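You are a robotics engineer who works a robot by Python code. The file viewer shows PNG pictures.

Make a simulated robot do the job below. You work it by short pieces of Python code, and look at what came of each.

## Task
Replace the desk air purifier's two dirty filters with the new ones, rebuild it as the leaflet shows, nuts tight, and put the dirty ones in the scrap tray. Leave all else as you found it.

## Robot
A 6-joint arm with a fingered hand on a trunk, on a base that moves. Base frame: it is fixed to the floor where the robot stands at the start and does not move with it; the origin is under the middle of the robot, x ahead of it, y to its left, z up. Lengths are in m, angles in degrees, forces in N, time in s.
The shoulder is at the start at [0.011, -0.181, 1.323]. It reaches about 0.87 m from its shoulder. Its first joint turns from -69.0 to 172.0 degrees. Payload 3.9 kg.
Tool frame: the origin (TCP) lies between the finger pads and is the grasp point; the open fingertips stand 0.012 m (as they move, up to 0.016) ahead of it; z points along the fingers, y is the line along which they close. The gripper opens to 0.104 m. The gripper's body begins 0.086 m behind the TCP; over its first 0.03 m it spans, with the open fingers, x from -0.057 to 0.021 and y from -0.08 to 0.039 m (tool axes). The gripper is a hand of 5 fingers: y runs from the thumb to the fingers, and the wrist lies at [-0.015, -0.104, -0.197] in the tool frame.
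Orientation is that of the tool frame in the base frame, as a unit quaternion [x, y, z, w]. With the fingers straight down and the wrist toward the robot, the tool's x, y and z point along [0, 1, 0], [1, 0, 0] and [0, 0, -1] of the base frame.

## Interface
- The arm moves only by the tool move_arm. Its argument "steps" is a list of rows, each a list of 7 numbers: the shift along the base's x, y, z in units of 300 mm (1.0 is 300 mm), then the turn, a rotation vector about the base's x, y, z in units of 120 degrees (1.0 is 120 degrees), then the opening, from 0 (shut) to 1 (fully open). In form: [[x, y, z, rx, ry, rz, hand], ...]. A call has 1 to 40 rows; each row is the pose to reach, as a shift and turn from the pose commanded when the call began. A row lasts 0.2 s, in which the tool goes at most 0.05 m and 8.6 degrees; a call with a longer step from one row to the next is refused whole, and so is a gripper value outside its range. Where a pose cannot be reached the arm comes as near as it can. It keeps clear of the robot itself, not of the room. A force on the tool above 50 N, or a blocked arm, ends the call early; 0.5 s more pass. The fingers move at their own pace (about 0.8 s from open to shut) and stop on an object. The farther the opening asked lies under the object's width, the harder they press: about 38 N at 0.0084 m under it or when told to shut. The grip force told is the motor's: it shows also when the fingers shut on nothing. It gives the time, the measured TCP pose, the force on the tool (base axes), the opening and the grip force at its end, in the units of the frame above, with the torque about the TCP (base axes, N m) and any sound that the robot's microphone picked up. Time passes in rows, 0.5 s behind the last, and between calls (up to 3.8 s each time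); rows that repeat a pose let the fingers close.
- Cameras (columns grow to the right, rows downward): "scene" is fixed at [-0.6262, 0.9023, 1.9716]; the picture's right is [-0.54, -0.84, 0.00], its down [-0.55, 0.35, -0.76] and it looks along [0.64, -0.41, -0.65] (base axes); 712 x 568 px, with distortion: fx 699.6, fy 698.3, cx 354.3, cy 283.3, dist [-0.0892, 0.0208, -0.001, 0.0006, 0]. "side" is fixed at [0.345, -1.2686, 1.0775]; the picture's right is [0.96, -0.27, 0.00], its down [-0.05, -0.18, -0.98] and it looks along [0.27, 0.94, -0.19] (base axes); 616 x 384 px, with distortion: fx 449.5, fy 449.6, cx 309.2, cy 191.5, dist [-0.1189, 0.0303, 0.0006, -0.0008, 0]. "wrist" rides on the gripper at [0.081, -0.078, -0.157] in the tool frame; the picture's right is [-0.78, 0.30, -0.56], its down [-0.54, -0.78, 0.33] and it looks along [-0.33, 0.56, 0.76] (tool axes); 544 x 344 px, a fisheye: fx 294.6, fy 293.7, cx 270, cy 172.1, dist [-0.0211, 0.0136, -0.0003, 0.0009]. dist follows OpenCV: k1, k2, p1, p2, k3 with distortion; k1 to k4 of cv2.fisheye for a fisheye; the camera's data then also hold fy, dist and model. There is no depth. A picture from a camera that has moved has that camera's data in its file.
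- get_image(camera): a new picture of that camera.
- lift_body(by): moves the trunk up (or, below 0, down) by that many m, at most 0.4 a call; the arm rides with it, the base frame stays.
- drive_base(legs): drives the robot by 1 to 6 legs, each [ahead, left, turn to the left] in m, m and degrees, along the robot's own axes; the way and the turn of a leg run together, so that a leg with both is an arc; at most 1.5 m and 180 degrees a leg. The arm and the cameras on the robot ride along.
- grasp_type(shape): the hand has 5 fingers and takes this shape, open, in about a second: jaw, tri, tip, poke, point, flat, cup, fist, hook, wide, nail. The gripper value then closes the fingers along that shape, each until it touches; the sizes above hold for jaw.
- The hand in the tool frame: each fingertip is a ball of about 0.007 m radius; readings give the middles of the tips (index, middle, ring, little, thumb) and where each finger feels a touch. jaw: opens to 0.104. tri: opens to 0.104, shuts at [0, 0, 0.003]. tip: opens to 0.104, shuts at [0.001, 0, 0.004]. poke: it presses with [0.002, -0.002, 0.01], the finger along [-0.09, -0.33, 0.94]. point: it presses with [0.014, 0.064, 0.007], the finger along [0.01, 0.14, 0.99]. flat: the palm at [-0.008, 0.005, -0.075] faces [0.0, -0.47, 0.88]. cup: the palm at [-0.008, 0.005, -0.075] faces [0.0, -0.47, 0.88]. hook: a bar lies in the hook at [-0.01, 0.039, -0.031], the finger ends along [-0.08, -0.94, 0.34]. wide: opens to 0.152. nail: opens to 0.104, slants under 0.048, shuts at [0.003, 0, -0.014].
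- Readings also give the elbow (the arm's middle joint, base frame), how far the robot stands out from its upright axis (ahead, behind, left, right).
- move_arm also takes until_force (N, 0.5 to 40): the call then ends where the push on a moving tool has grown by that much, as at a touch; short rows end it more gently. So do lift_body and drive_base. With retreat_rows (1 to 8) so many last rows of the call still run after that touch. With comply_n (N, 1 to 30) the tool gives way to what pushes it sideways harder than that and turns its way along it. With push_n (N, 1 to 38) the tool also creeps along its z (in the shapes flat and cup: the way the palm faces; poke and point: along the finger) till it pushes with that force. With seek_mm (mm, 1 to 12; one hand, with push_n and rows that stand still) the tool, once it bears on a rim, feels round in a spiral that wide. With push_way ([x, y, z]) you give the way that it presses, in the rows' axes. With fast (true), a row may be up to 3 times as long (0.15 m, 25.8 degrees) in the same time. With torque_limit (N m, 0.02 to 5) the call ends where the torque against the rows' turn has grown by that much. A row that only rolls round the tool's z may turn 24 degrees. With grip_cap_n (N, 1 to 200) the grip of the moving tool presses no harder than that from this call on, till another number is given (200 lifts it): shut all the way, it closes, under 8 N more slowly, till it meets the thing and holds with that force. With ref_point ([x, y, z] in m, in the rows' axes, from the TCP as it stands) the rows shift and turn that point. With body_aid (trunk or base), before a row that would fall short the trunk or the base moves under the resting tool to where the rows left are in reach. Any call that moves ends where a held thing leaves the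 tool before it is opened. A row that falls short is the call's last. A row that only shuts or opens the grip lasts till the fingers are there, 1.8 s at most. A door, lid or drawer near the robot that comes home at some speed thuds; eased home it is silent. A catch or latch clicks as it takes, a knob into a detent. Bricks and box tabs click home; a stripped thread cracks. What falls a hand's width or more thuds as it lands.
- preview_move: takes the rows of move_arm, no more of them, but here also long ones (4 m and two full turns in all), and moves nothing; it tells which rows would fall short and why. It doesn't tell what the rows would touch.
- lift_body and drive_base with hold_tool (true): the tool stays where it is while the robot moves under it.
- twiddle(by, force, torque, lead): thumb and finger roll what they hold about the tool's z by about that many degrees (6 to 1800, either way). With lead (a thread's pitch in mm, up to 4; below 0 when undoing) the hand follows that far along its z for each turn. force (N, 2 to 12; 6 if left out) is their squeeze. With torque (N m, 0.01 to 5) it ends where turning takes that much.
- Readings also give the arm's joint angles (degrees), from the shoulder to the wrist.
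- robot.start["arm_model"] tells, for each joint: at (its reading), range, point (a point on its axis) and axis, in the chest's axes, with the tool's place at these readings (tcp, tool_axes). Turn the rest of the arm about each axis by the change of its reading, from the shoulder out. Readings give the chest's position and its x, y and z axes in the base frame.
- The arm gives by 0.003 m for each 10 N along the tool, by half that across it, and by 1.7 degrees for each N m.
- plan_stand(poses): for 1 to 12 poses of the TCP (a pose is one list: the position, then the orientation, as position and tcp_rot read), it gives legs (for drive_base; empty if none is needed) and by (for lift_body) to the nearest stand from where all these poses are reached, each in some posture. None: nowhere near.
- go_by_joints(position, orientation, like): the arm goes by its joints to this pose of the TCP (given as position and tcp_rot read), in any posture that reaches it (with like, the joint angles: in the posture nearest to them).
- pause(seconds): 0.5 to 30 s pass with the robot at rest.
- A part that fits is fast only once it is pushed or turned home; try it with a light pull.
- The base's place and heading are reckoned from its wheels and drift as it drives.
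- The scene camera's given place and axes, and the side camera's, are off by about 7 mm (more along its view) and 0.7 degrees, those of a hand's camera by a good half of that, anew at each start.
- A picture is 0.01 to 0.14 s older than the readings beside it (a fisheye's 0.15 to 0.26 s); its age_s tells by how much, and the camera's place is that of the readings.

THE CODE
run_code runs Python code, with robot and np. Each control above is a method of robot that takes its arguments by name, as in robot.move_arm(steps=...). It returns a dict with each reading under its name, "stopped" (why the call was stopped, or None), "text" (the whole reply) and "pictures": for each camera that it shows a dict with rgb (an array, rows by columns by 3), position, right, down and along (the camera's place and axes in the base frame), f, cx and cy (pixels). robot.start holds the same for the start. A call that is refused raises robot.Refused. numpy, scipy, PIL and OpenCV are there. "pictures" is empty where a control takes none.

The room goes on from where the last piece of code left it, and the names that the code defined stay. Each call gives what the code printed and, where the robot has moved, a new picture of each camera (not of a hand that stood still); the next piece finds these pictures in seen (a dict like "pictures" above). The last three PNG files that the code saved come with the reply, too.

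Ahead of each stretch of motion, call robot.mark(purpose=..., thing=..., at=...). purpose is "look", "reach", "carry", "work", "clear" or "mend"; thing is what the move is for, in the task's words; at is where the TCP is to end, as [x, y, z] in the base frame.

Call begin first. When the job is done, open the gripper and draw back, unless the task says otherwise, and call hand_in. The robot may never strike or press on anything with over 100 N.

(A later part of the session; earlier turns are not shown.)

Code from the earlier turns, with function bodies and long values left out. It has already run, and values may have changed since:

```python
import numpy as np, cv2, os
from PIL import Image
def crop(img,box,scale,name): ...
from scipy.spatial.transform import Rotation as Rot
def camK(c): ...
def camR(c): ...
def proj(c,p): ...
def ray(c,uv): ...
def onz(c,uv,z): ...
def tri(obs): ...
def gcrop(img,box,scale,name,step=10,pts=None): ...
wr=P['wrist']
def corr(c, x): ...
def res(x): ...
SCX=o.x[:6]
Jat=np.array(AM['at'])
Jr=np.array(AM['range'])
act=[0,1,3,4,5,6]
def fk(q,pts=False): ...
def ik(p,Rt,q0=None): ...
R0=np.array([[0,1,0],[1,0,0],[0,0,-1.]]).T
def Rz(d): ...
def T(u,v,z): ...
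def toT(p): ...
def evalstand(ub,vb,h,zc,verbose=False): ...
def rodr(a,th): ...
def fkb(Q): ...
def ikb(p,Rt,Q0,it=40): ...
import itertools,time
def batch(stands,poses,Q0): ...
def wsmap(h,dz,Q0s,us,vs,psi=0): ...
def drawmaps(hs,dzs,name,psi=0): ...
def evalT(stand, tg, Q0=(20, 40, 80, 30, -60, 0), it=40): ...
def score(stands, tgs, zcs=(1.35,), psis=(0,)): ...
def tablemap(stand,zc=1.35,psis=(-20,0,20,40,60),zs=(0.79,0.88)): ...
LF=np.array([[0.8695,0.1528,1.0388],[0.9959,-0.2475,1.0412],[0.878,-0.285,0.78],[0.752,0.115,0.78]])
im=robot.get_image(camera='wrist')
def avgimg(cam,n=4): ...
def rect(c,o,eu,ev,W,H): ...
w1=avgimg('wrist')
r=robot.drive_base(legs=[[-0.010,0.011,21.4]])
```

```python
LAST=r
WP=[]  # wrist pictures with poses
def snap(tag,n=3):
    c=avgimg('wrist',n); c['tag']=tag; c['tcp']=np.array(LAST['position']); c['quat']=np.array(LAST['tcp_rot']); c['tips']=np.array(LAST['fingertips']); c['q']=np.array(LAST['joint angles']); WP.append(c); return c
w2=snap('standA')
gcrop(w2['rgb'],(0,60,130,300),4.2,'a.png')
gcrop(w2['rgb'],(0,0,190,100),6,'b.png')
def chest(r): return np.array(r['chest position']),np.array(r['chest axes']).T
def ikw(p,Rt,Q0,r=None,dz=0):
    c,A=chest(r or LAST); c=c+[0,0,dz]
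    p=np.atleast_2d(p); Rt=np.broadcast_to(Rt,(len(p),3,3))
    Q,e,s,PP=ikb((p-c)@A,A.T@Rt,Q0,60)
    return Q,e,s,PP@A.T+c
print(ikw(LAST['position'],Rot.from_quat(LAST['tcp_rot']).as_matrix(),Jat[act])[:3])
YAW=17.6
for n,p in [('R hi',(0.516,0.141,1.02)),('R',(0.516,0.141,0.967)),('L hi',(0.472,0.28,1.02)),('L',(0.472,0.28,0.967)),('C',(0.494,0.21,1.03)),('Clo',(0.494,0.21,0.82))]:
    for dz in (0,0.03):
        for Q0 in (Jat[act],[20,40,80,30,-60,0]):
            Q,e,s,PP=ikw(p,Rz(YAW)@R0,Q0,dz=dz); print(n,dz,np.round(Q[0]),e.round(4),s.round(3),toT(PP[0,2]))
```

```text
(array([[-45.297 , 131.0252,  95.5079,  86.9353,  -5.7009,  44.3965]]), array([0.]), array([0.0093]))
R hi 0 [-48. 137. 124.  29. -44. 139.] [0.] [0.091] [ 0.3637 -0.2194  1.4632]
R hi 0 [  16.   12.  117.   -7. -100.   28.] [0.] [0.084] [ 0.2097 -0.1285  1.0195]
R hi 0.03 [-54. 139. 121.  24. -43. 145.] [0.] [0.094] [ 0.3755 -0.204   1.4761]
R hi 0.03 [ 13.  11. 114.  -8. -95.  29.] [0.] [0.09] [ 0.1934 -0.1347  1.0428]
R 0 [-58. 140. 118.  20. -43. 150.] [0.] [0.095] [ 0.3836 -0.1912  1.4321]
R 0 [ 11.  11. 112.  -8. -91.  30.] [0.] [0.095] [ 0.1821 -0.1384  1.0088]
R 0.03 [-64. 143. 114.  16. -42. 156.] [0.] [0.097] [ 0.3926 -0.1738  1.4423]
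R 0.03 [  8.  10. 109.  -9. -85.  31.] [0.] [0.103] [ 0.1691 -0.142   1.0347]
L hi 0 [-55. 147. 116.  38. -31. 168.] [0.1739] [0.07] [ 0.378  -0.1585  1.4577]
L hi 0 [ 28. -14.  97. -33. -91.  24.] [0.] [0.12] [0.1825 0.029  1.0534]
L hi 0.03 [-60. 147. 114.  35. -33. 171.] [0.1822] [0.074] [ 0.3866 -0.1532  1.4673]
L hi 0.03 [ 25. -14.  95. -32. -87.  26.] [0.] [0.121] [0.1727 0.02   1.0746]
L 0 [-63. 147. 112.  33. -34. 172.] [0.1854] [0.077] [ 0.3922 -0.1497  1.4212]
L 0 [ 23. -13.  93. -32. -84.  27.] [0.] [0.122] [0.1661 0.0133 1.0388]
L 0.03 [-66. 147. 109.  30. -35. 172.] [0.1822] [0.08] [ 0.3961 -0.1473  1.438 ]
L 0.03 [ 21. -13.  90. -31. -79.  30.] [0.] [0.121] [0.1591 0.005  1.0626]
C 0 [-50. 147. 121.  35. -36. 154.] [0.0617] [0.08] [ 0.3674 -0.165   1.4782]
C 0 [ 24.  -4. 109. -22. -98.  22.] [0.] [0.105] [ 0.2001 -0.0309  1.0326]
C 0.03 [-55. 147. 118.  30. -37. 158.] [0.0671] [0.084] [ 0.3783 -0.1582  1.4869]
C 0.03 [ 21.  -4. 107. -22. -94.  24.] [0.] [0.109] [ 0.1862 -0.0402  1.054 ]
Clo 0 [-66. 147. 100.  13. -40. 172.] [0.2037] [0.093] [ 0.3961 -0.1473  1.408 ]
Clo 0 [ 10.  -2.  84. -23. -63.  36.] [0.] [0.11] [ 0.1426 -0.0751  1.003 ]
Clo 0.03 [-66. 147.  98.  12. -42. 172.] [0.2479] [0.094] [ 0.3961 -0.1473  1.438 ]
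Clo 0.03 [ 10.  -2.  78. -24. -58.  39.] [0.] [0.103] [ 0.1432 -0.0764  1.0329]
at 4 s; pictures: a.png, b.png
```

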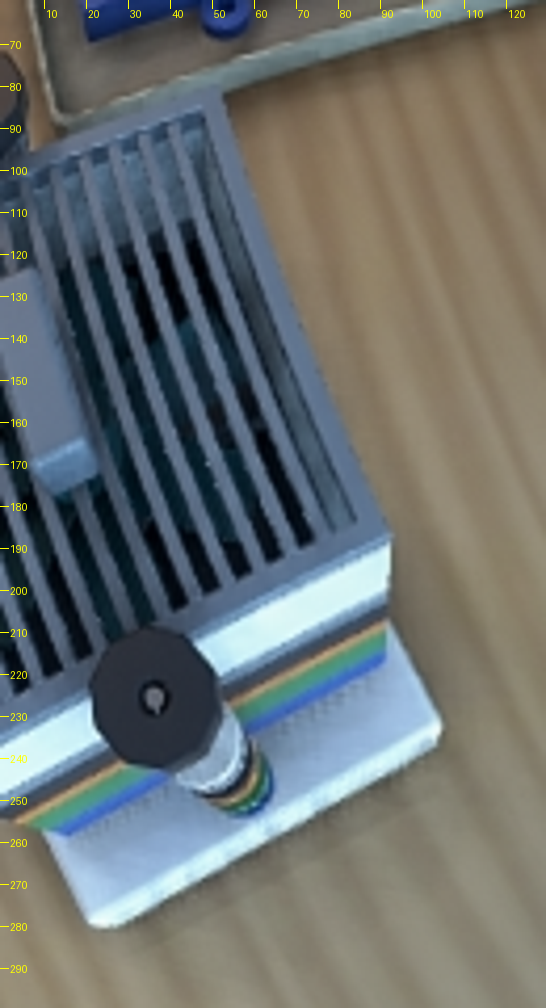

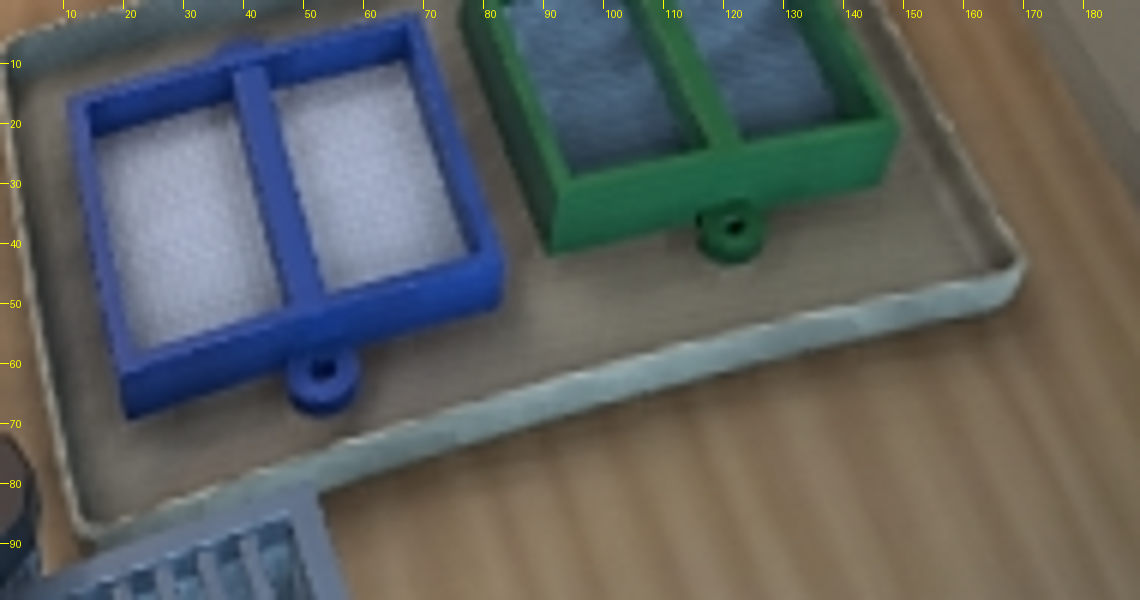

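```python
def curpose(r=None):
    r=r or LAST
    return np.array(r['position'],float),Rot.from_quat(r['tcp_rot']).as_matrix()
CMD=list(curpose())
def row(p,Rt,g,base=None):
    p0,Rb=base or CMD
    return list((np.array(p)-p0)/0.3)+list(Rot.from_matrix(Rt@Rb.T).as_rotvec(degrees=True)/120)+[g]
def Ry(ps): return Rz(YAW+ps)@R0
for n,(u,v,z,ps) in {'nutR':(0.534,-0.016,0.97,0),'nutL':(0.534,0.13,0.97,0),'Chi':(0.534,0.057,1.03,0),'Clo':(0.534,0.057,0.82,0),'R1':(0.468,-0.13,0.79,0),'R2':(0.47,-0.28,0.79,-20),'R3':(0.605,-0.245,0.79,0),'L1':(0.47,0.24,0.79,40),'sc':(0.56,-0.435,0.8,-50)}.items():
    pv=robot.preview_move(steps=[row(T(u,v,z),Ry(ps),1)])
    print(n,pv['text'])
    print('   ',robot.plan_stand(poses=[list(T(u,v,z))+list(Rot.from_matrix(Ry(ps)).as_quat())])['text'].replace('\n',' '))
s2=avgimg('scene',1); s2c=corr(s2,SCX)
for uv in [(497,275),(515,252),(690,300),(695,360),(660,376),(520,362),(497,335)]: print(toT(onz(s2c,uv,1.09)[0]), (onz(s2c,uv,1.09)[0]-[-0.0345,0.0059,0])@Rz(49.3))
```

```text
nutR every row is in reach
fingertips at the last pose, as now bent (base frame): [[0.563, 0.17, 0.968], [0.569, 0.154, 0.967], [0.575, 0.138, 0.971], [0.577, 0.123, 0.99], [0.454, 0.129, 0.969]]
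    legs: [] by: 0.0
nutL would fall short: row 1 (row 1: joint 2 at its end (1 is at the shoulder); short by 0.125 m and 15.0 degrees; the last pose is in reach with the trunk moved by -0.2 m; with body_aid the robot looks for a place from which the rows are in reach)
fingertips at the last pose, as now bent (base frame): [[0.519, 0.309, 0.968], [0.525, 0.293, 0.967], [0.53, 0.277, 0.971], [0.533, 0.262, 0.99], [0.409, 0.268, 0.969]]
    legs: [[0.0, -0.075, 0.0]] by: 0.0
Chi would fall short: row 1 (row 1: joint 2 at its end (1 is at the shoulder); short by 0.046 m and 7.0 degrees; another posture of the arm reaches the last pose; with body_aid the robot looks for a place from which the rows are in reach)
fingertips at the last pose, as now bent (base frame): [[0.541, 0.239, 1.028], [0.547, 0.223, 1.027], [0.553, 0.207, 1.031], [0.555, 0.192, 1.05], [0.432, 0.198, 1.029]]
    legs: [] by: 0.0
Clo would fall short: row 1 (row 1: joint 1 at its end (1 is at the shoulder); short by 0.147 m and 15.0 degrees; another posture of the arm reaches the last pose; with body_aid the robot looks for a place from which the rows are in reach)
fingertips at the last pose, as now bent (base frame): [[0.541, 0.239, 0.818], [0.547, 0.223, 0.817], [0.553, 0.207, 0.821], [0.555, 0.192, 0.84], [0.432, 0.198, 0.819]]
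    legs: [] by: 0.0
R1 would fall short: row 1 (row 1: joint 1 at its end (1 is at the shoulder); short by 0.136 m and 12.0 degrees; another posture of the arm reaches the last pose; with body_aid the robot looks for a place from which the rows are in reach)
fingertips at the last pose, as now bent (base frame): [[0.535, 0.041, 0.788], [0.541, 0.025, 0.787], [0.546, 0.009, 0.791], [0.549, -0.006, 0.81], [0.425, 0.0, 0.789]]
    legs: [] by: 0.0
R2 would fall short: row 1 (row 1: joint 1 at its end (1 is at the shoulder); short by 0.113 m and 15.0 degrees; another posture of the arm reaches the last pose; with body_aid the robot looks for a place from which the rows are in reach)
fingertips at the last pose, as now bent (base frame): [[0.587, -0.121, 0.788], [0.587, -0.138, 0.787], [0.586, -0.155, 0.791], [0.584, -0.17, 0.81], [0.47, -0.122, 0.789]]
    legs: [] by: 0.0
R3 would fall short: row 1 (row 1: the arm can't take that pose from this posture; short by 0.205 m and 20.0 degrees; another posture of the arm reaches the last pose; with body_aid the robot looks for a place from which the rows are in reach)
fingertips at the last pose, as now bent (base frame): [[0.7, -0.027, 0.788], [0.706, -0.043, 0.787], [0.712, -0.059, 0.791], [0.714, -0.074, 0.81], [0.591, -0.068, 0.789]]
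    legs: [] by: -0.1
L1 would fall short: row 1 (row 1: the arm can't take that pose from this posture; short by 0.411 m and 8.0 degrees; no clear posture reaches the last pose from here; it does with the base 0.0 m ahead and 0.1 to the left; it does with the tool turned by [-3.0, 15.0, 0.0] degrees about the base axes; with body_aid the robot looks for a place from which the rows are in reach)
fingertips at the last pose, as now bent (base frame): [[0.398, 0.423, 0.788], [0.412, 0.415, 0.787], [0.427, 0.406, 0.791], [0.438, 0.396, 0.81], [0.34, 0.321, 0.789]]
    legs: [[0.0, 0.0, 15.0]] by: 0.0
sc would fall short: row 1 (row 1: joint 1 at its end (1 is at the shoulder); short by 0.131 m and 23.0 degrees; another posture of the arm reaches the last pose; with body_aid the robot looks for a place from which the rows are in reach)
fingertips at the last pose, as now bent (base frame): [[0.714, -0.271, 0.798], [0.705, -0.286, 0.797], [0.696, -0.3, 0.801], [0.686, -0.312, 0.82], [0.612, -0.213, 0.799]]
    legs: [[0.0, -0.075, 0.0]] by: 0.0
[0.1383 0.03   1.09  ] [ 0.1514 -0.0772  1.09  ]
[ 0.1472 -0.0602  1.09  ] [ 0.1116 -0.1586  1.09  ]
[-0.1972 -0.1401  1.09  ] [-0.2234 -0.0456  1.09  ]
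[-0.2592  0.0167  1.09  ] [-0.1937  0.1204  1.09  ]
[-0.223   0.0934  1.09  ] [-0.1226  0.1667  1.09  ]
[-0.015   0.2147  1.09  ] [0.1181 0.1606 1.09  ]
[0.0509 0.1808 1.09  ] [0.1563 0.097  1.09  ]
at 4 s; pictures: scene, wrist, side
```

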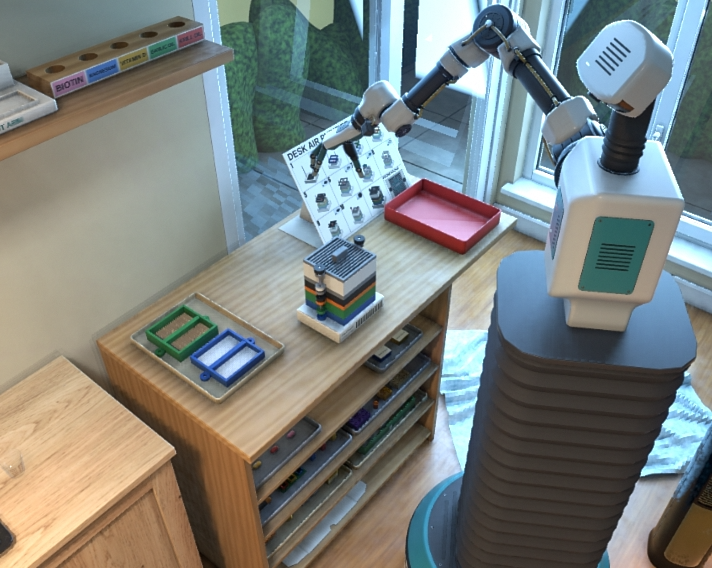

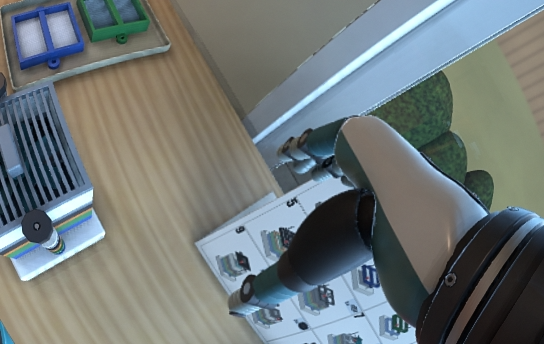

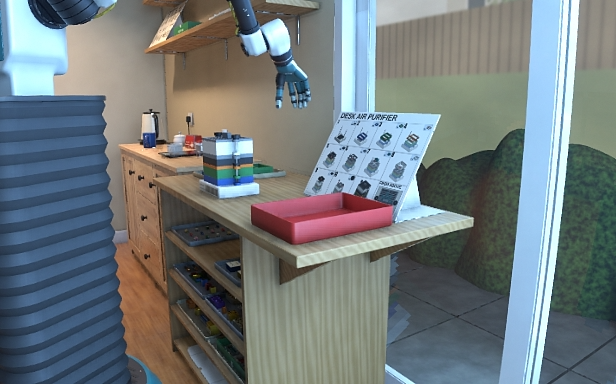

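```python
def reach(p,Rt):
    t=robot.preview_move(steps=[row(p,Rt,1)])['text'].split('\n')[0]
    return ('every row is in reach' in t) or ('another posture of the arm reaches' in t),t
c,A=chest(LAST)
t0=time.time()
res_=[]
for (u,z,ps) in [(0.534,0.97,0),(0.534,1.03,0),(0.534,0.82,0),(0.47,0.79,0),(0.47,0.79,40),(0.534,0.97,30),(0.6,0.82,0),(0.6,0.97,30),(0.44,0.95,0)]:
    lo,hi=-0.1,0.35
    ok,t=reach(T(u,lo,z),Ry(ps))
    if not ok: print('no',u,z,ps,t); continue
    for i in range(6):
        m=(lo+hi)/2
        if reach(T(u,m,z),Ry(ps))[0]: lo=m
        else: hi=m
    Q,e,s,PP=ikw(T(u,lo,z),Ry(ps),[20,40,80,30,-60,0])
    print((u,z,ps),round(lo,3),np.round(Q[0]),e.round(3),'elbow chest',(PP[0,2]-c)@A,'wrist',(PP[0,4]-c)@A)
print(time.time()-t0)
```

```text
(0.534, 0.97, 0) 0.083 [ 20.  -8. 100. -26. -87.  26.] [0.] elbow chest [ 0.1801 -0.1296 -0.2953] wrist [ 0.446  -0.1911 -0.1526]
(0.534, 1.03, 0) 0.097 [ 27. -11. 102. -29. -95.  22.] [0.] elbow chest [ 0.2131 -0.1145 -0.2742] wrist [ 0.4531 -0.1788 -0.0926]
(0.534, 0.82, 0) 0.111 [ 16.  -9.  76. -31. -61.  39.] [0.] elbow chest [ 0.1565 -0.1266 -0.305 ] wrist [ 0.4613 -0.1677 -0.3026]
(0.47, 0.79, 0) 0.195 [ 15. -20.  65. -48. -55.  51.] [0.] elbow chest [ 0.1476 -0.0624 -0.2908] wrist [ 0.4509 -0.0625 -0.3331]
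(0.47, 0.79, 40) 0.146 [  8.  -9.  85.  -4. -57.  -9.] [0.] elbow chest [ 0.1157 -0.1238 -0.3172] wrist [ 0.4211 -0.1765 -0.3328]
(0.534, 0.97, 30) 0.16 [ 25. -10.  95. -11. -83.   0.] [0.] elbow chest [ 0.2035 -0.118  -0.2808] wrist [ 0.4785 -0.1792 -0.1525]
(0.6, 0.82, 0) 0.266 [ 58. -13.   2. -54. -37.  80.] [0.047] elbow chest [ 0.3287 -0.1039 -0.1434] wrist [ 0.602  -0.0732 -0.2771]
(0.6, 0.97, 30) 0.343 [ 58. -17.  32. -21. -56.  19.] [0.] elbow chest [ 0.3226 -0.0793 -0.1411] wrist [ 0.6302 -0.0577 -0.1523]
(0.44, 0.95, 0) 0.146 [ 11. -23. 103. -47. -78.  23.] [0.066] elbow chest [ 0.1247 -0.0481 -0.2925] wrist [ 0.4    -0.1191 -0.1787]
16.442271947860718
at 4 s; pictures: scene, wrist, side
```

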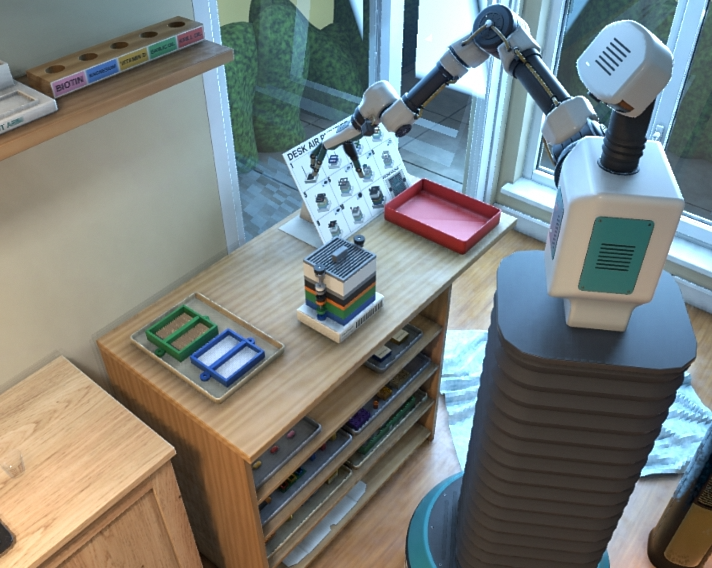

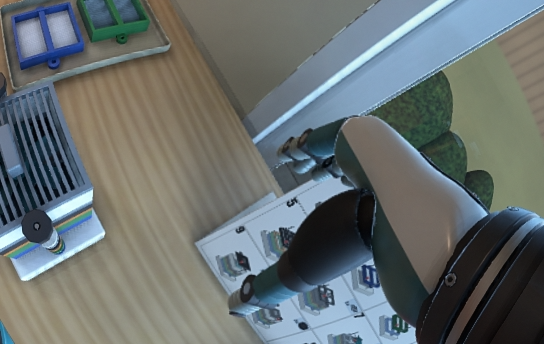

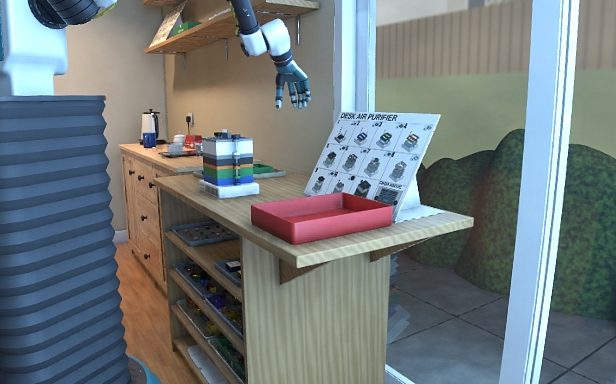

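```python
rng=np.random.default_rng(0)
def allik(p,Rt,n=300,r=None,dz=0):
    Q0=rng.uniform(Jr[act,0],Jr[act,1],(n,6))
    Q,e,s,PP=ikw(np.tile(p,(n,1)),Rt,Q0,r,dz)
    out=[]
    for i in np.where(e<3e-4)[0]:
        if all(np.abs(Q[i]-o[0]).max()>3 for o in out): out.append((Q[i],s[i],PP[i]))
    return out
for n,(u,v,z,ps) in {'nutR':(0.534,-0.016,0.97,0),'nutL':(0.534,0.13,0.97,0),'nutL30':(0.534,0.13,0.97,30),'Chi':(0.534,0.057,1.03,0),'Clo':(0.534,0.057,0.82,0),'b1':(0.534,0.083,0.97,0),'b2':(0.47,0.195,0.79,0),'b3':(0.47,0.146,0.79,40),'R1':(0.468,-0.13,0.79,0),'R2':(0.47,-0.28,0.79,-20),'R3':(0.605,-0.245,0.79,0),'sc':(0.56,-0.435,0.8,-50)}.items():
    print(n)
    for Q,s,PP in allik(T(u,v,z),Ry(ps)): print('   ',np.round(Q),round(s,3),'elbow chest',(PP[2]-c)@A,'table',toT(PP[2]))
```

```text
nutR
    [  11.   38.  110. -163.   89. -141.] 0.091 elbow chest [ 0.1201 -0.3806 -0.2474] table [ 0.2498 -0.2638  1.073 ]
    [ 11.   9. 112. -10. -91.  29.] 0.096 elbow chest [ 0.1328 -0.2314 -0.3121] table [ 0.1824 -0.1299  1.0088]
    [-58. 142. 118.  21. -42. 151.] 0.095 elbow chest [ 0.274  -0.3809  0.1163] table [ 0.3834 -0.1842  1.436 ]
nutL
    [ 24. -14.  93. -33. -84.  27.] 0.122 elbow chest [ 0.1961 -0.0963 -0.2798] table [0.1661 0.0184 1.0415]
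nutL30
    [ 23.  -6. 100.  -7. -85.   0.] 0.116 elbow chest [ 0.1927 -0.1411 -0.2906] table [ 0.1865 -0.0215  1.0305]
Chi
    [ 24.  -5. 108. -23. -98.  22.] 0.107 elbow chest [ 0.2013 -0.1497 -0.2868] table [ 0.1984 -0.0244  1.0342]
Clo
    [ 11.  -3.  83. -24. -63.  36.] 0.11 elbow chest [ 0.1301 -0.1595 -0.3173] table [ 0.1426 -0.0699  1.004 ]
b1
    [ 20.  -8. 100. -26. -87.  26.] 0.117 elbow chest [ 0.1802 -0.1294 -0.2952] table [ 0.1697 -0.0182  1.0259]
b2
    [ 15. -20.  65. -48. -55.  51.] 0.088 elbow chest [ 0.1474 -0.0625 -0.2909] table [0.1069 0.0219 1.0307]
    [  14.   -8.   82.  151.   64. -143.] 0.115 elbow chest [ 0.1457 -0.1308 -0.3095] table [ 0.1409 -0.0373  1.0118]
b3
    [  8.  -9.  85.  -4. -57.  -9.] 0.111 elbow chest [ 0.1157 -0.1238 -0.3172] table [ 0.1117 -0.047   1.0043]
R1
    [-18.  21. 103.  -5. -55.  45.] 0.11 elbow chest [-0.0261 -0.2968 -0.301 ] table [ 0.081  -0.2686  1.0203]
R2
    [-32.  43.  99.  -1. -51.  81.] 0.088 elbow chest [-0.0637 -0.4033 -0.2182] table [ 0.1051 -0.3791  1.1029]
    [ -32.   64.   95. -162.   47.  -97.] 0.073 elbow chest [-0.0106 -0.4754 -0.1343] table [ 0.1885 -0.413   1.1863]
R3
    [ -2.  38.  75.  20. -43.  32.] 0.082 elbow chest [ 0.0597 -0.3828 -0.2577] table [ 0.1994 -0.2972  1.063 ]
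    [  -1.   50.   61. -134.   35. -167.] 0.052 elbow chest [ 0.0663 -0.4314 -0.2093] table [ 0.2307 -0.3353  1.1111]
sc
    [-13.  50.  68.  14. -53.  86.] 0.076 elbow chest [ 0.0192 -0.4311 -0.2105] table [ 0.1904 -0.3596  1.1101]
    [ -12.   62.   58. -147.   47. -107.] 0.067 elbow chest [ 0.0368 -0.4703 -0.153 ] table [ 0.2261 -0.3839  1.1674]
at 4 s; pictures: none, as the robot has not moved
```

```python
def q2lim(q1): return np.interp(q1,[-60,20,27,58],[-8,-8,-11,-16])
def score(stands,tgs,zcs=(1.345,),psis=(0,),q2m=5,full=False):
    stands=np.array(stands); best=np.zeros(len(stands)); arg=np.zeros((len(stands),2))
    for zc in zcs:
        for ps in psis:
            w=np.full(len(stands),9.)
            for t in tgs:
                Q,e,s,m,cl,W=evalT(np.c_[stands,np.full(len(stands),zc)],np.r_[t,ps],it=25)
                w=np.minimum(w,np.where((e<0.001)&(m>3)&(cl>0.075)&(Q[:,1]<90)&(Q[:,1]>q2lim(Q[:,0])+q2m),s,0))
            b=w>best; best[b]=w[b]; arg[b]=(zc,ps)
    return best,arg
print('now',toT([-0.0345,0.0059,0]),49.3-YAW)
st=np.array(list(itertools.product([-0.1,-0.08,-0.06,-0.03,0.0,0.03],np.arange(-0.08,0.3,0.03),[0,5,10,15,20,25,31.7,36,40,45])))
SC={}
SC['pur']=score(st,[(0.534,0.057,0.82),(0.534,0.057,1.03),(0.534,-0.016,1.0)],q2m=8)
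SC['nutL']=score(st,[(0.534,0.13,1.0),(0.534,0.13,0.965)],psis=(0,20,30),q2m=4)
SC['hiR']=score(st,[(0.534,-0.125,1.02)],psis=(0,))
for n,(u,v,ps) in {'sc1':(0.53,-0.435,(-60,-40,-20,0)),'sc2':(0.61,-0.435,(-60,-40,-20,0)),'R1':(0.468,-0.13,(0,)),'R2':(0.47,-0.28,(0,-20,-40)),'R3':(0.605,-0.245,(0,)),'N':(0.63,-0.11,(40,)),'L1':(0.465,0.25,(0,20,40))}.items():
    SC[n]=score(st,[(u,v,0.79),(u,v,0.87)],psis=ps)
print(list(SC))
M=np.array([SC[k][0] for k in SC]).T
val=np.minimum(M[:,[0,1,2,5,6,7]].min(1),M[:,3:5].max(1)*1.5+0.02)
for i in np.argsort(-val)[:20]: print(st[i],np.round(M[i]*1000).astype(int),[float(SC[k][1][i,1]) for k in ('nutL','sc1','sc2','R2','L1')])
print(proj(s2c,LAST['elbow']))
```

```text
now [-0.0311  0.0161  0.    ] 31.699999999999996
['pur', 'nutL', 'hiR', 'sc1', 'sc2', 'R1', 'R2', 'R3', 'N', 'L1']
[-0.08 -0.05 36.  ] [ 95 127  73  64  28 107  81  75  33   0] [30.0, -60.0, -20.0, -40.0, 0.0]
[-0.1  -0.08 40.  ] [ 88 122  75  61  26 107  81  72   0   0] [30.0, -60.0, -20.0, -40.0, 0.0]
[-0.1  -0.08 36.  ] [ 79 116  91  74   7 106  95  70   0   0] [30.0, -60.0, -20.0, -40.0, 0.0]
[-0.08 -0.08 40.  ] [ 94 126  68  54  49 106  76  79  44   0] [30.0, -60.0, -40.0, -40.0, 0.0]
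[-0.1  -0.05 36.  ] [ 89 124  80  68   0 106  86  65   0   0] [30.0, -60.0, 0.0, -40.0, 0.0]
[-0.08  0.01 31.7 ] [100 127  66  61   0 103  78  61   0   0] [30.0, -60.0, 0.0, -40.0, 0.0]
[-0.1  -0.05 40.  ] [ 96 126  60  55   0 102  70  66   0   0] [30.0, -60.0, 0.0, -40.0, 0.0]
[-0.1  -0.02 36.  ] [ 96 127  66  60   0 104  76  59   0   0] [30.0, -60.0, 0.0, -40.0, 0.0]
[-0.08 -0.02 36.  ] [100 126  58  58   0 100  70  68  31   0] [30.0, -60.0, 0.0, -40.0, 0.0]
[-0.1  -0.02 31.7 ] [ 88 125  86  67   0 106  93  54   0   0] [30.0, -40.0, 0.0, -40.0, 0.0]
[-0.08 -0.05 40.  ] [101 126  51  46  35  98  64  73  44   0] [30.0, -60.0, -40.0, -40.0, 0.0]
[-0.08  0.04 31.7 ] [100 124  51  53   0  96  68  53   0   0] [0.0, -40.0, 0.0, -40.0, 0.0]
[-0.1   0.01 36.  ] [101 126  50  51   0  96  65  51   0   0] [20.0, -40.0, 0.0, -40.0, 0.0]
[-0.06 -0.02 36.  ] [102 124  49  50  37  96  64  74  54   0] [20.0, -60.0, -40.0, -40.0, 0.0]
[-0.03  0.13 20.  ] [ 93 110  53  19   0  94  75  47   0   0] [30.0, -40.0, 0.0, -40.0, 0.0]
[-0.1   0.01 31.7 ] [ 95 128  75  55   0 105  84  46   0   0] [30.0, -40.0, 0.0, -40.0, 0.0]
[-0.1  -0.08 45.  ] [ 97 125  46  37  32  97  59  70  32   0] [30.0, -60.0, -40.0, -40.0, 0.0]
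[-0.06 -0.05 40.  ] [101 125  43  32  55  95  59  78  60   0] [20.0, -60.0, -40.0, -40.0, 0.0]
[-0.06  0.1  25.  ] [ 97 118  53  24   0  95  73  41   0   0] [20.0, -40.0, 0.0, -40.0, 0.0]
[-0.06  0.04 31.7 ] [ 95 120  38  59   0  90  59  62  37   0] [20.0, -60.0, 0.0, -40.0, 0.0]
[[497.8529  30.8537]]
at 4 s; pictures: none, as the robot has not moved
```

```python
TG={'Clo':(0.534,0.057,0.82,0),'Cmid':(0.534,0.057,0.92,0),'Chi':(0.534,0.057,1.03,0),'nutR':(0.534,-0.016,1.0,0),'nutL0':(0.534,0.13,0.965,0),'nutL30':(0.534,0.13,0.965,30),'hiR':(0.534,-0.125,1.02,0),'hiR2':(0.48,-0.125,1.02,0),
'R1':(0.468,-0.13,0.79,0),'R1h':(0.468,-0.13,0.92,0),'R1b':(0.468,-0.245,0.79,0),'R1bh':(0.468,-0.245,0.86,0),'R2':(0.47,-0.28,0.79,-20),'R3':(0.605,-0.245,0.79,0),'R3h':(0.605,-0.245,0.9,0),'N':(0.62,-0.11,0.79,40),'sc':(0.56,-0.435,0.80,-50),'sch':(0.56,-0.40,0.87,-50)}
for stand in [(-0.031,0.016,31.7,1.345),(-0.07,0.0,32,1.345),(-0.07,0.0,32,1.3225),(-0.06,-0.03,36,1.345)]:
    print(stand)
    Q,e,s,m,cl,W=evalT(np.array(stand),np.array(list(TG.values())),it=60)
    for n,q,a,b,c_,w in zip(TG,Q,e,s,cl,W): print('  %7s'%n,np.round(q),'e %.3f s %.3f cl %.3f'%(a,b,c_),'elbow r %.3f z %.2f'%(np.hypot(*(w[2,:2]-stand[:2])),w[2,2]))
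```

```text
(-0.031, 0.016, 31.7, 1.345)
      Clo [ 11.  -2.  78. -24. -59.  38.] e 0.000 s 0.105 cl 0.092 elbow r 0.195 z 1.03
     Cmid [ 13.  -3.  95. -21. -76.  31.] e 0.000 s 0.119 cl 0.137 elbow r 0.198 z 1.03
      Chi [ 22.  -3. 106. -21. -95.  24.] e 0.000 s 0.109 cl 0.230 elbow r 0.226 z 1.05
     nutR [ 12.  11. 112.  -8. -92.  30.] e 0.000 s 0.094 cl 0.195 elbow r 0.263 z 1.04
    nutL0 [ 22. -12.  90. -31. -80.  30.] e 0.000 s 0.122 cl 0.163 elbow r 0.191 z 1.06
   nutL30 [ 20.  -5.  97.  -6. -80.   1.] e 0.000 s 0.119 cl 0.163 elbow r 0.215 z 1.05
      hiR [ -7.  50. 123.  21. -83.  55.] e 0.000 s 0.041 cl 0.247 elbow r 0.429 z 1.13
     hiR2 [-27.  70. 134.  21. -74.  80.] e 0.000 s 0.000 cl 0.267 elbow r 0.487 z 1.23
       R1 [-17.  20.  97.  -6. -51.  45.] e 0.000 s 0.105 cl 0.188 elbow r 0.295 z 1.04
      R1h [-21.  35. 121.   4. -72.  53.] e 0.000 s 0.065 cl 0.214 elbow r 0.373 z 1.08
      R1b [-30.  39.  94.   4. -37.  58.] e 0.000 s 0.080 cl 0.280 elbow r 0.398 z 1.11
     R1bh [-43.  58. 107.   4. -40.  79.] e 0.000 s 0.042 cl 0.283 elbow r 0.466 z 1.20
       R2 [-29.  39.  93.  -3. -47.  78.] e 0.000 s 0.094 cl 0.288 elbow r 0.395 z 1.11
       R3 [  1.  36.  68.  21. -39.  28.] e 0.000 s 0.075 cl 0.244 elbow r 0.374 z 1.08
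      R3h [ -9.  51.  90.  27. -51.  42.] e 0.000 s 0.076 cl 0.257 elbow r 0.435 z 1.14
        N [ 16.  29.  62.  46. -48. -30.] e 0.000 s 0.069 cl 0.157 elbow r 0.360 z 1.08
       sc [ -8.  46.  60.  11. -49.  82.] e 0.000 s 0.074 cl 0.354 elbow r 0.415 z 1.12
      sch [-19.  56.  82.  19. -62.  93.] e 0.000 s 0.064 cl 0.332 elbow r 0.453 z 1.17
(-0.07, 0.0, 32, 1.345)
      Clo [ 18.  -1.  68. -23. -56.  40.] e 0.000 s 0.100 cl 0.092 elbow r 0.225 z 1.04
     Cmid [ 20.  -1.  86. -20. -74.  32.] e 0.000 s 0.121 cl 0.137 elbow r 0.229 z 1.05
      Chi [ 27.  -1.  97. -20. -91.  26.] e 0.000 s 0.121 cl 0.230 elbow r 0.255 z 1.07
     nutR [ 18.  11. 103.  -8. -89.  29.] e 0.000 s 0.108 cl 0.195 elbow r 0.279 z 1.05
    nutL0 [ 28.  -9.  80. -29. -77.  33.] e 0.000 s 0.122 cl 0.163 elbow r 0.229 z 1.07
   nutL30 [ 27.  -3.  87.  -4. -77.   2.] e 0.000 s 0.126 cl 0.163 elbow r 0.248 z 1.07
      hiR [  5.  39. 114.  17. -86.  44.] e 0.000 s 0.065 cl 0.247 elbow r 0.392 z 1.10
     hiR2 [ -6.  44. 125.  17. -87.  53.] e 0.000 s 0.043 cl 0.268 elbow r 0.407 z 1.11
       R1 [ -9.  19.  91.  -5. -52.  42.] e 0.000 s 0.106 cl 0.188 elbow r 0.287 z 1.03
      R1h [-11.  31. 115.   5. -73.  46.] e 0.000 s 0.080 cl 0.214 elbow r 0.350 z 1.06
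      R1b [-21.  37.  90.   8. -40.  49.] e 0.000 s 0.087 cl 0.280 elbow r 0.381 z 1.09
     R1bh [-30.  51. 103.  12. -46.  63.] e 0.000 s 0.067 cl 0.283 elbow r 0.439 z 1.15
       R2 [-20.  37.  87.  -0. -49.  71.] e 0.000 s 0.100 cl 0.288 elbow r 0.378 z 1.09
       R3 [ 12.  33.  56.  21. -38.  21.] e 0.000 s 0.068 cl 0.244 elbow r 0.371 z 1.08
      R3h [  3.  45.  81.  26. -54.  32.] e 0.000 s 0.087 cl 0.257 elbow r 0.414 z 1.11
        N [ 29.  27.  43.  47. -46. -39.] e 0.000 s 0.044 cl 0.157 elbow r 0.374 z 1.11
       sc [  5.  42.  48.   8. -48.  75.] e 0.000 s 0.062 cl 0.354 elbow r 0.405 z 1.11
      sch [ -5.  50.  72.  14. -64.  82.] e 0.000 s 0.075 cl 0.332 elbow r 0.430 z 1.13
(-0.07, 0.0, 32, 1.3225)
      Clo [ 18.  -1.  73. -22. -60.  38.] e 0.000 s 0.107 cl 0.092 elbow r 0.224 z 1.02
     Cmid [ 21.  -1.  88. -20. -78.  31.] e 0.000 s 0.123 cl 0.137 elbow r 0.232 z 1.03
      Chi [ 29.  -1.  98. -20. -95.  25.] e 0.000 s 0.119 cl 0.230 elbow r 0.263 z 1.05
     nutR [ 20.  11. 105.  -7. -93.  29.] e 0.000 s 0.104 cl 0.195 elbow r 0.286 z 1.03
    nutL0 [ 30. -10.  82. -29. -81.  31.] e 0.000 s 0.125 cl 0.163 elbow r 0.233 z 1.06
   nutL30 [ 28.  -3.  89.  -4. -81.   2.] e 0.000 s 0.126 cl 0.163 elbow r 0.252 z 1.05
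      hiR [  6.  42. 116.  19. -89.  45.] e 0.000 s 0.058 cl 0.247 elbow r 0.403 z 1.08
     hiR2 [ -5.  48. 128.  21. -89.  56.] e 0.000 s 0.035 cl 0.268 elbow r 0.425 z 1.10
       R1 [-10.  21.  96.  -3. -56.  42.] e 0.000 s 0.111 cl 0.188 elbow r 0.296 z 1.02
      R1h [-11.  34. 118.   7. -77.  48.] e 0.000 s 0.070 cl 0.214 elbow r 0.364 z 1.05
      R1b [-23.  41.  94.   9. -43.  53.] e 0.000 s 0.088 cl 0.280 elbow r 0.398 z 1.08
     R1bh [-34.  58. 107.  12. -46.  70.] e 0.000 s 0.046 cl 0.283 elbow r 0.463 z 1.16
       R2 [-22.  40.  92.   2. -52.  73.] e 0.000 s 0.100 cl 0.288 elbow r 0.394 z 1.08
       R3 [  9.  35.  63.  21. -42.  24.] e 0.000 s 0.076 cl 0.244 elbow r 0.378 z 1.06
      R3h [  2.  48.  85.  28. -57.  34.] e 0.000 s 0.083 cl 0.257 elbow r 0.424 z 1.10
        N [ 26.  28.  52.  45. -49. -34.] e 0.000 s 0.059 cl 0.157 elbow r 0.373 z 1.08
       sc [  1.  45.  56.  11. -52.  77.] e 0.000 s 0.069 cl 0.354 elbow r 0.415 z 1.09
      sch [ -8.  53.  77.  18. -66.  84.] e 0.000 s 0.068 cl 0.332 elbow r 0.443 z 1.13
(-0.06, -0.03, 36, 1.345)
      Clo [ 17.  -1.  70. -25. -58.  44.] e 0.000 s 0.102 cl 0.092 elbow r 0.221 z 1.04
     Cmid [ 19.  -1.  87. -22. -75.  36.] e 0.000 s 0.122 cl 0.137 elbow r 0.225 z 1.04
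      Chi [ 26.  -1.  98. -21. -93.  29.] e 0.000 s 0.119 cl 0.230 elbow r 0.252 z 1.06
     nutR [ 16.  11. 105. -10. -91.  33.] e 0.000 s 0.105 cl 0.195 elbow r 0.274 z 1.04
    nutL0 [ 28.  -9.  80. -30. -79.  36.] e 0.000 s 0.123 cl 0.163 elbow r 0.228 z 1.07
   nutL30 [ 26.  -2.  88.  -6. -77.   6.] e 0.000 s 0.126 cl 0.163 elbow r 0.245 z 1.06
      hiR [  0.  42. 118.  16. -88.  51.] e 0.000 s 0.055 cl 0.247 elbow r 0.402 z 1.10
     hiR2 [-10.  45. 129.  15. -89.  59.] e 0.000 s 0.036 cl 0.268 elbow r 0.413 z 1.11
       R1 [-12.  19.  93.  -8. -53.  48.] e 0.000 s 0.106 cl 0.188 elbow r 0.284 z 1.03
      R1h [-14.  31. 118.   2. -75.  51.] e 0.000 s 0.076 cl 0.214 elbow r 0.347 z 1.06
      R1b [-26.  37.  93.   2. -41.  59.] e 0.000 s 0.089 cl 0.280 elbow r 0.384 z 1.10
     R1bh [-36.  53. 107.   6. -47.  74.] e 0.000 s 0.057 cl 0.283 elbow r 0.448 z 1.17
       R2 [-25.  37.  92.  -4. -52.  78.] e 0.000 s 0.103 cl 0.288 elbow r 0.382 z 1.09
       R3 [  4.  35.  64.  17. -40.  32.] e 0.000 s 0.076 cl 0.244 elbow r 0.371 z 1.08
      R3h [ -6.  49.  87.  25. -54.  44.] e 0.000 s 0.082 cl 0.257 elbow r 0.427 z 1.13
        N [ 21.  29.  55.  44. -46. -29.] e 0.000 s 0.062 cl 0.157 elbow r 0.364 z 1.09
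       sc [ -7.  45.  60.  10. -52.  86.] e 0.000 s 0.075 cl 0.354 elbow r 0.413 z 1.11
      sch [-17.  55.  81.  18. -66.  94.] e 0.000 s 0.066 cl 0.332 elbow r 0.448 z 1.16
at 4 s; pictures: none, as the robot has not moved
```

```python
qn=np.array(LAST['joint angles'])[act]
c,A=chest(LAST); c2=c+T(-0.044,-0.011,0)
def simjoint(q0,q1,c,A,n=11):
    Q=q0+(q1-q0)*np.linspace(0,1,n)[:,None]
    p,Rt,PP,_=fkb(Q)
    for i in range(n):
        Rw=Rz(-YAW)@A@Rt[i]
        print(np.round(Q[i]),toT(A@p[i]+c),'z',Rw[:,2].round(2),'y',Rw[:,1].round(2),'elbow',toT(A@PP[i,2]+c).round(2),'wrist',toT(A@PP[i,4]+c).round(2))
rr=dict(LAST); rr['chest position']=c2
Q,e,s,PP=ikw(T(0.52,-0.0,1.05),Ry(0),[20,40,80,30,-60,0],rr)
print(Q,e,s)
simjoint(qn,Q[0],c2,A)
```

```text
[[  25.9883    7.1176  108.8312  -11.503  -101.8839   24.4939]] [0.] [0.0978]
[-44. 130.  97.  81.  -7.  49.] [ 0.6239 -0.1028  1.069 ] z [-0. -0. -1.] y [ 0.85  0.52 -0.  ] elbow [ 0.31 -0.27  1.45] wrist [ 0.54 -0.17  1.27]
[-37. 118.  98.  72. -16.  47.] [ 0.6256 -0.1646  1.0717] z [ 0.04 -0.05 -1.  ] y [0.88 0.47 0.01] elbow [ 0.28 -0.33  1.43] wrist [ 0.53 -0.22  1.27]
[-30. 105.  99.  62. -26.  44.] [ 0.6208 -0.2104  1.0634] z [ 0.08 -0.08 -0.99] y [0.91 0.42 0.03] elbow [ 0.26 -0.38  1.38] wrist [ 0.52 -0.25  1.26]
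[-23.  93. 100.  53. -35.  42.] [ 0.6134 -0.2379  1.0474] z [ 0.1  -0.11 -0.99] y [0.93 0.37 0.05] elbow [ 0.23 -0.41  1.33] wrist [ 0.5  -0.27  1.24]
[-16.  81. 101.  44. -45.  39.] [ 0.6056 -0.2464  1.0279] z [ 0.12 -0.13 -0.98] y [0.95 0.32 0.07] elbow [ 0.21 -0.41  1.26] wrist [ 0.49 -0.27  1.22]
[ -9.  69. 103.  35. -54.  37.] [ 0.5983 -0.2365  1.0097] z [ 0.13 -0.14 -0.98] y [0.96 0.26 0.09] elbow [ 0.2 -0.4  1.2] wrist [ 0.48 -0.25  1.2 ]
[ -2.  56. 104.  25. -64.  34.] [ 0.5911 -0.21    0.9969] z [ 0.13 -0.14 -0.98] y [0.97 0.2  0.1 ] elbow [ 0.19 -0.37  1.14] wrist [ 0.47 -0.22  1.18]
[  5.  44. 105.  16. -73.  32.] [ 0.5822 -0.1695  0.9928] z [ 0.12 -0.13 -0.98] y [0.98 0.14 0.1 ] elbow [ 0.19 -0.31  1.09] wrist [ 0.46 -0.17  1.18]
[ 12.  32. 106.   7. -83.  29.] [ 0.5692 -0.1185  0.9999] z [ 0.09 -0.1  -0.99] y [0.99 0.09 0.09] elbow [ 0.2  -0.25  1.05] wrist [ 0.45 -0.12  1.19]
[ 19.  19. 108.  -2. -92.  27.] [ 0.5494 -0.0607  1.0189] z [ 0.06 -0.06 -1.  ] y [1.   0.03 0.05] elbow [ 0.2  -0.17  1.04] wrist [ 0.43 -0.07  1.21]
[  26.    7.  109.  -12. -102.   24.] [ 0.52 -0.    1.05] z [-0. -0. -1.] y [ 1. -0.  0.] elbow [ 0.2  -0.09  1.04] wrist [ 0.42 -0.02  1.25]
at 4 s; pictures: none, as the robot has not moved
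```

```python
def show(r,keys=('t','stopped','contact_force','wrist_torque','gripper_width','gripper_force','joint angles')):
    p,Rt=curpose(r)
    e=Rot.from_matrix(Rz(-YAW)@Rt@R0.T).as_rotvec(degrees=True)
    print('TCP(table)',toT(p),'rot',e.round(2),{k:r.get(k) for k in keys})
    extra=[l for l in r['text'].split('\n') if l.split(':')[0] not in ('t','position','tcp_rot','contact_force','wrist_torque','gripper_width','gripper_force','shape','fingertips','joint angles','elbow','trunk travel left (down, up)','robot x, y, heading','stands out','chest position','chest axes')]
    if extra: print('   ',extra)
robot.mark(purpose="reach",thing="right thumb nut",at=list(T(0.534,-0.016,0.967)))
r=robot.drive_base(legs=[[-0.043,0.014,0.3]]); LAST=r; show(r); print(r['robot x, y, heading'])
r=robot.grasp_type(shape='tip'); LAST=r; show(r); print(r['fingertips'])
tp=T(0.525,-0.012,1.06)
Q,e,s,PP=ikw(tp,Ry(0),[20,40,80,30,-60,0])
like=list(np.insert(Q[0],2,0))
try:
    r=robot.go_by_joints(position=list(tp),orientation=list(Rot.from_matrix(Ry(0)).as_quat()),like=like); LAST=r; show(r); print(r['text'])
except robot.Refused as ex: print('refused',ex)
```

```text
TCP(table) [ 0.626  -0.1005  1.0657] rot [ 0.19  0.14 31.9 ] {'t': 5.3, 'stopped': None, 'contact_force': [1.0, -0.3, 0.0], 'wrist_torque': [0.03, 0.01, 0.0], 'gripper_width': 0.1037, 'gripper_force': 0.0, 'joint angles': [-44.3, 130.1, 0.0, 96.6, 80.9, -6.6, 49.5]}
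[-0.0706, -0.0144, 49.7]
TCP(table) [ 0.6284 -0.0997  1.0662] rot [-0.04  0.26 31.8 ] {'t': 6.2, 'stopped': None, 'contact_force': [-0.2, -0.4, 0.3], 'wrist_torque': [0.02, -0.04, -0.04], 'gripper_width': 0.0977, 'gripper_force': 0.0, 'joint angles': [-44.3, 130.1, 0.0, 96.6, 80.9, -6.7, 49.5]}
[[-0.0007, 0.0587, 0.0023], [-0.0081, -0.0049, -0.0433], [-0.0253, -0.0069, -0.0508], [-0.0371, -0.0087, -0.0545], [-0.0003, -0.059, 0.0013]]
TCP(table) [ 0.5277 -0.0133  1.0583] rot [ 0.07 -0.09  0.13] {'t': 11.7, 'stopped': None, 'contact_force': [-0.6, 0.4, 0.2], 'wrist_torque': [0.03, -0.02, -0.01], 'gripper_width': 0.0977, 'gripper_force': 0.1, 'joint angles': [26.4, 10.8, 0.0, 110.0, -8.0, -103.6, 25.6]}
t: 11.7
position: [0.507, 0.1469, 1.0583]
tcp_rot: [0.59, 0.808, 0.001, 0.0]
contact_force: [-0.6, 0.4, 0.2]
wrist_torque: [0.03, -0.02, -0.01]
gripper_width: 0.0977
gripper_force: 0.1
shape: tip
fingertips: [[-0.0007, 0.0587, 0.0023], [-0.01, -0.0042, -0.0468], [-0.0252, -0.0069, -0.0547], [-0.0369, -0.0087, -0.0622], [0.0001, -0.0601, 0.0025]]
joint angles: [26.4, 10.8, 0.0, 110.0, -8.0, -103.6, 25.6]
elbow: [0.2321, -0.0344, 1.0456]
trunk travel left (down, up): [-0.425, 0.032]
robot x, y, heading: [-0.0704, -0.0142, 49.7]
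stands out: [0.561, 0.307, 0.284, 0.398]
chest position: [-0.089, -0.0392, 1.3224]
chest axes: [[0.6509, 0.7591, -0.0045], [-0.7591, 0.6509, 0.0026], [0.0049, 0.0017, 1.0]]
at 12 s; pictures: scene, wrist, side
```

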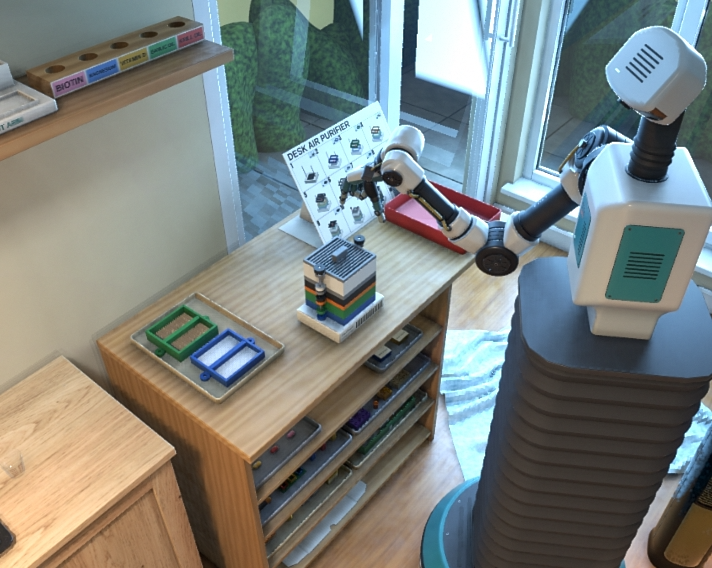

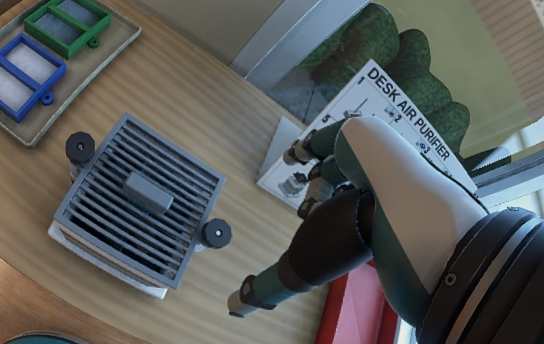

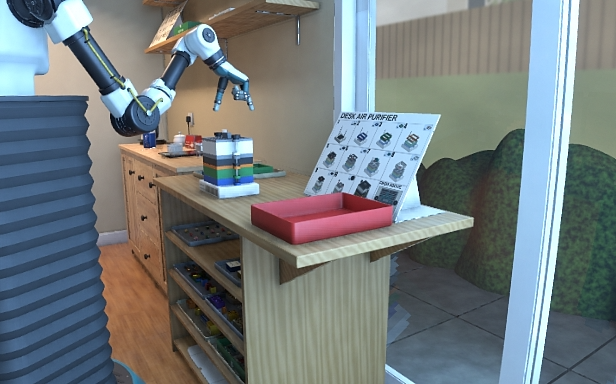

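```python
w3=snap('aboveR')
gcrop(w3['rgb'],(40,105,150,255),7,'a.png')
gcrop(w3['rgb'],(130,160,280,325),6.5,'b.png',pts=proj(w3,np.array(LAST['position'])+w3['tips']@Rot.from_quat(LAST['tcp_rot']).as_matrix().T))
gcrop(w3['rgb'],(265,120,345,225),9,'c.png',pts=proj(w3,np.array(LAST['position'])+w3['tips']@Rot.from_quat(LAST['tcp_rot']).as_matrix().T))
p,Rt=curpose()
print((w3['position']-p)@Rt, camR(w3)@Rt)
```

```text
[ 0.0828 -0.0775 -0.157 ] [[-0.7776  0.2961 -0.5547]
 [-0.533  -0.7784  0.3316]
 [-0.3336  0.5535  0.7631]]
at 14 s; pictures: a.png, b.png, c.png
```

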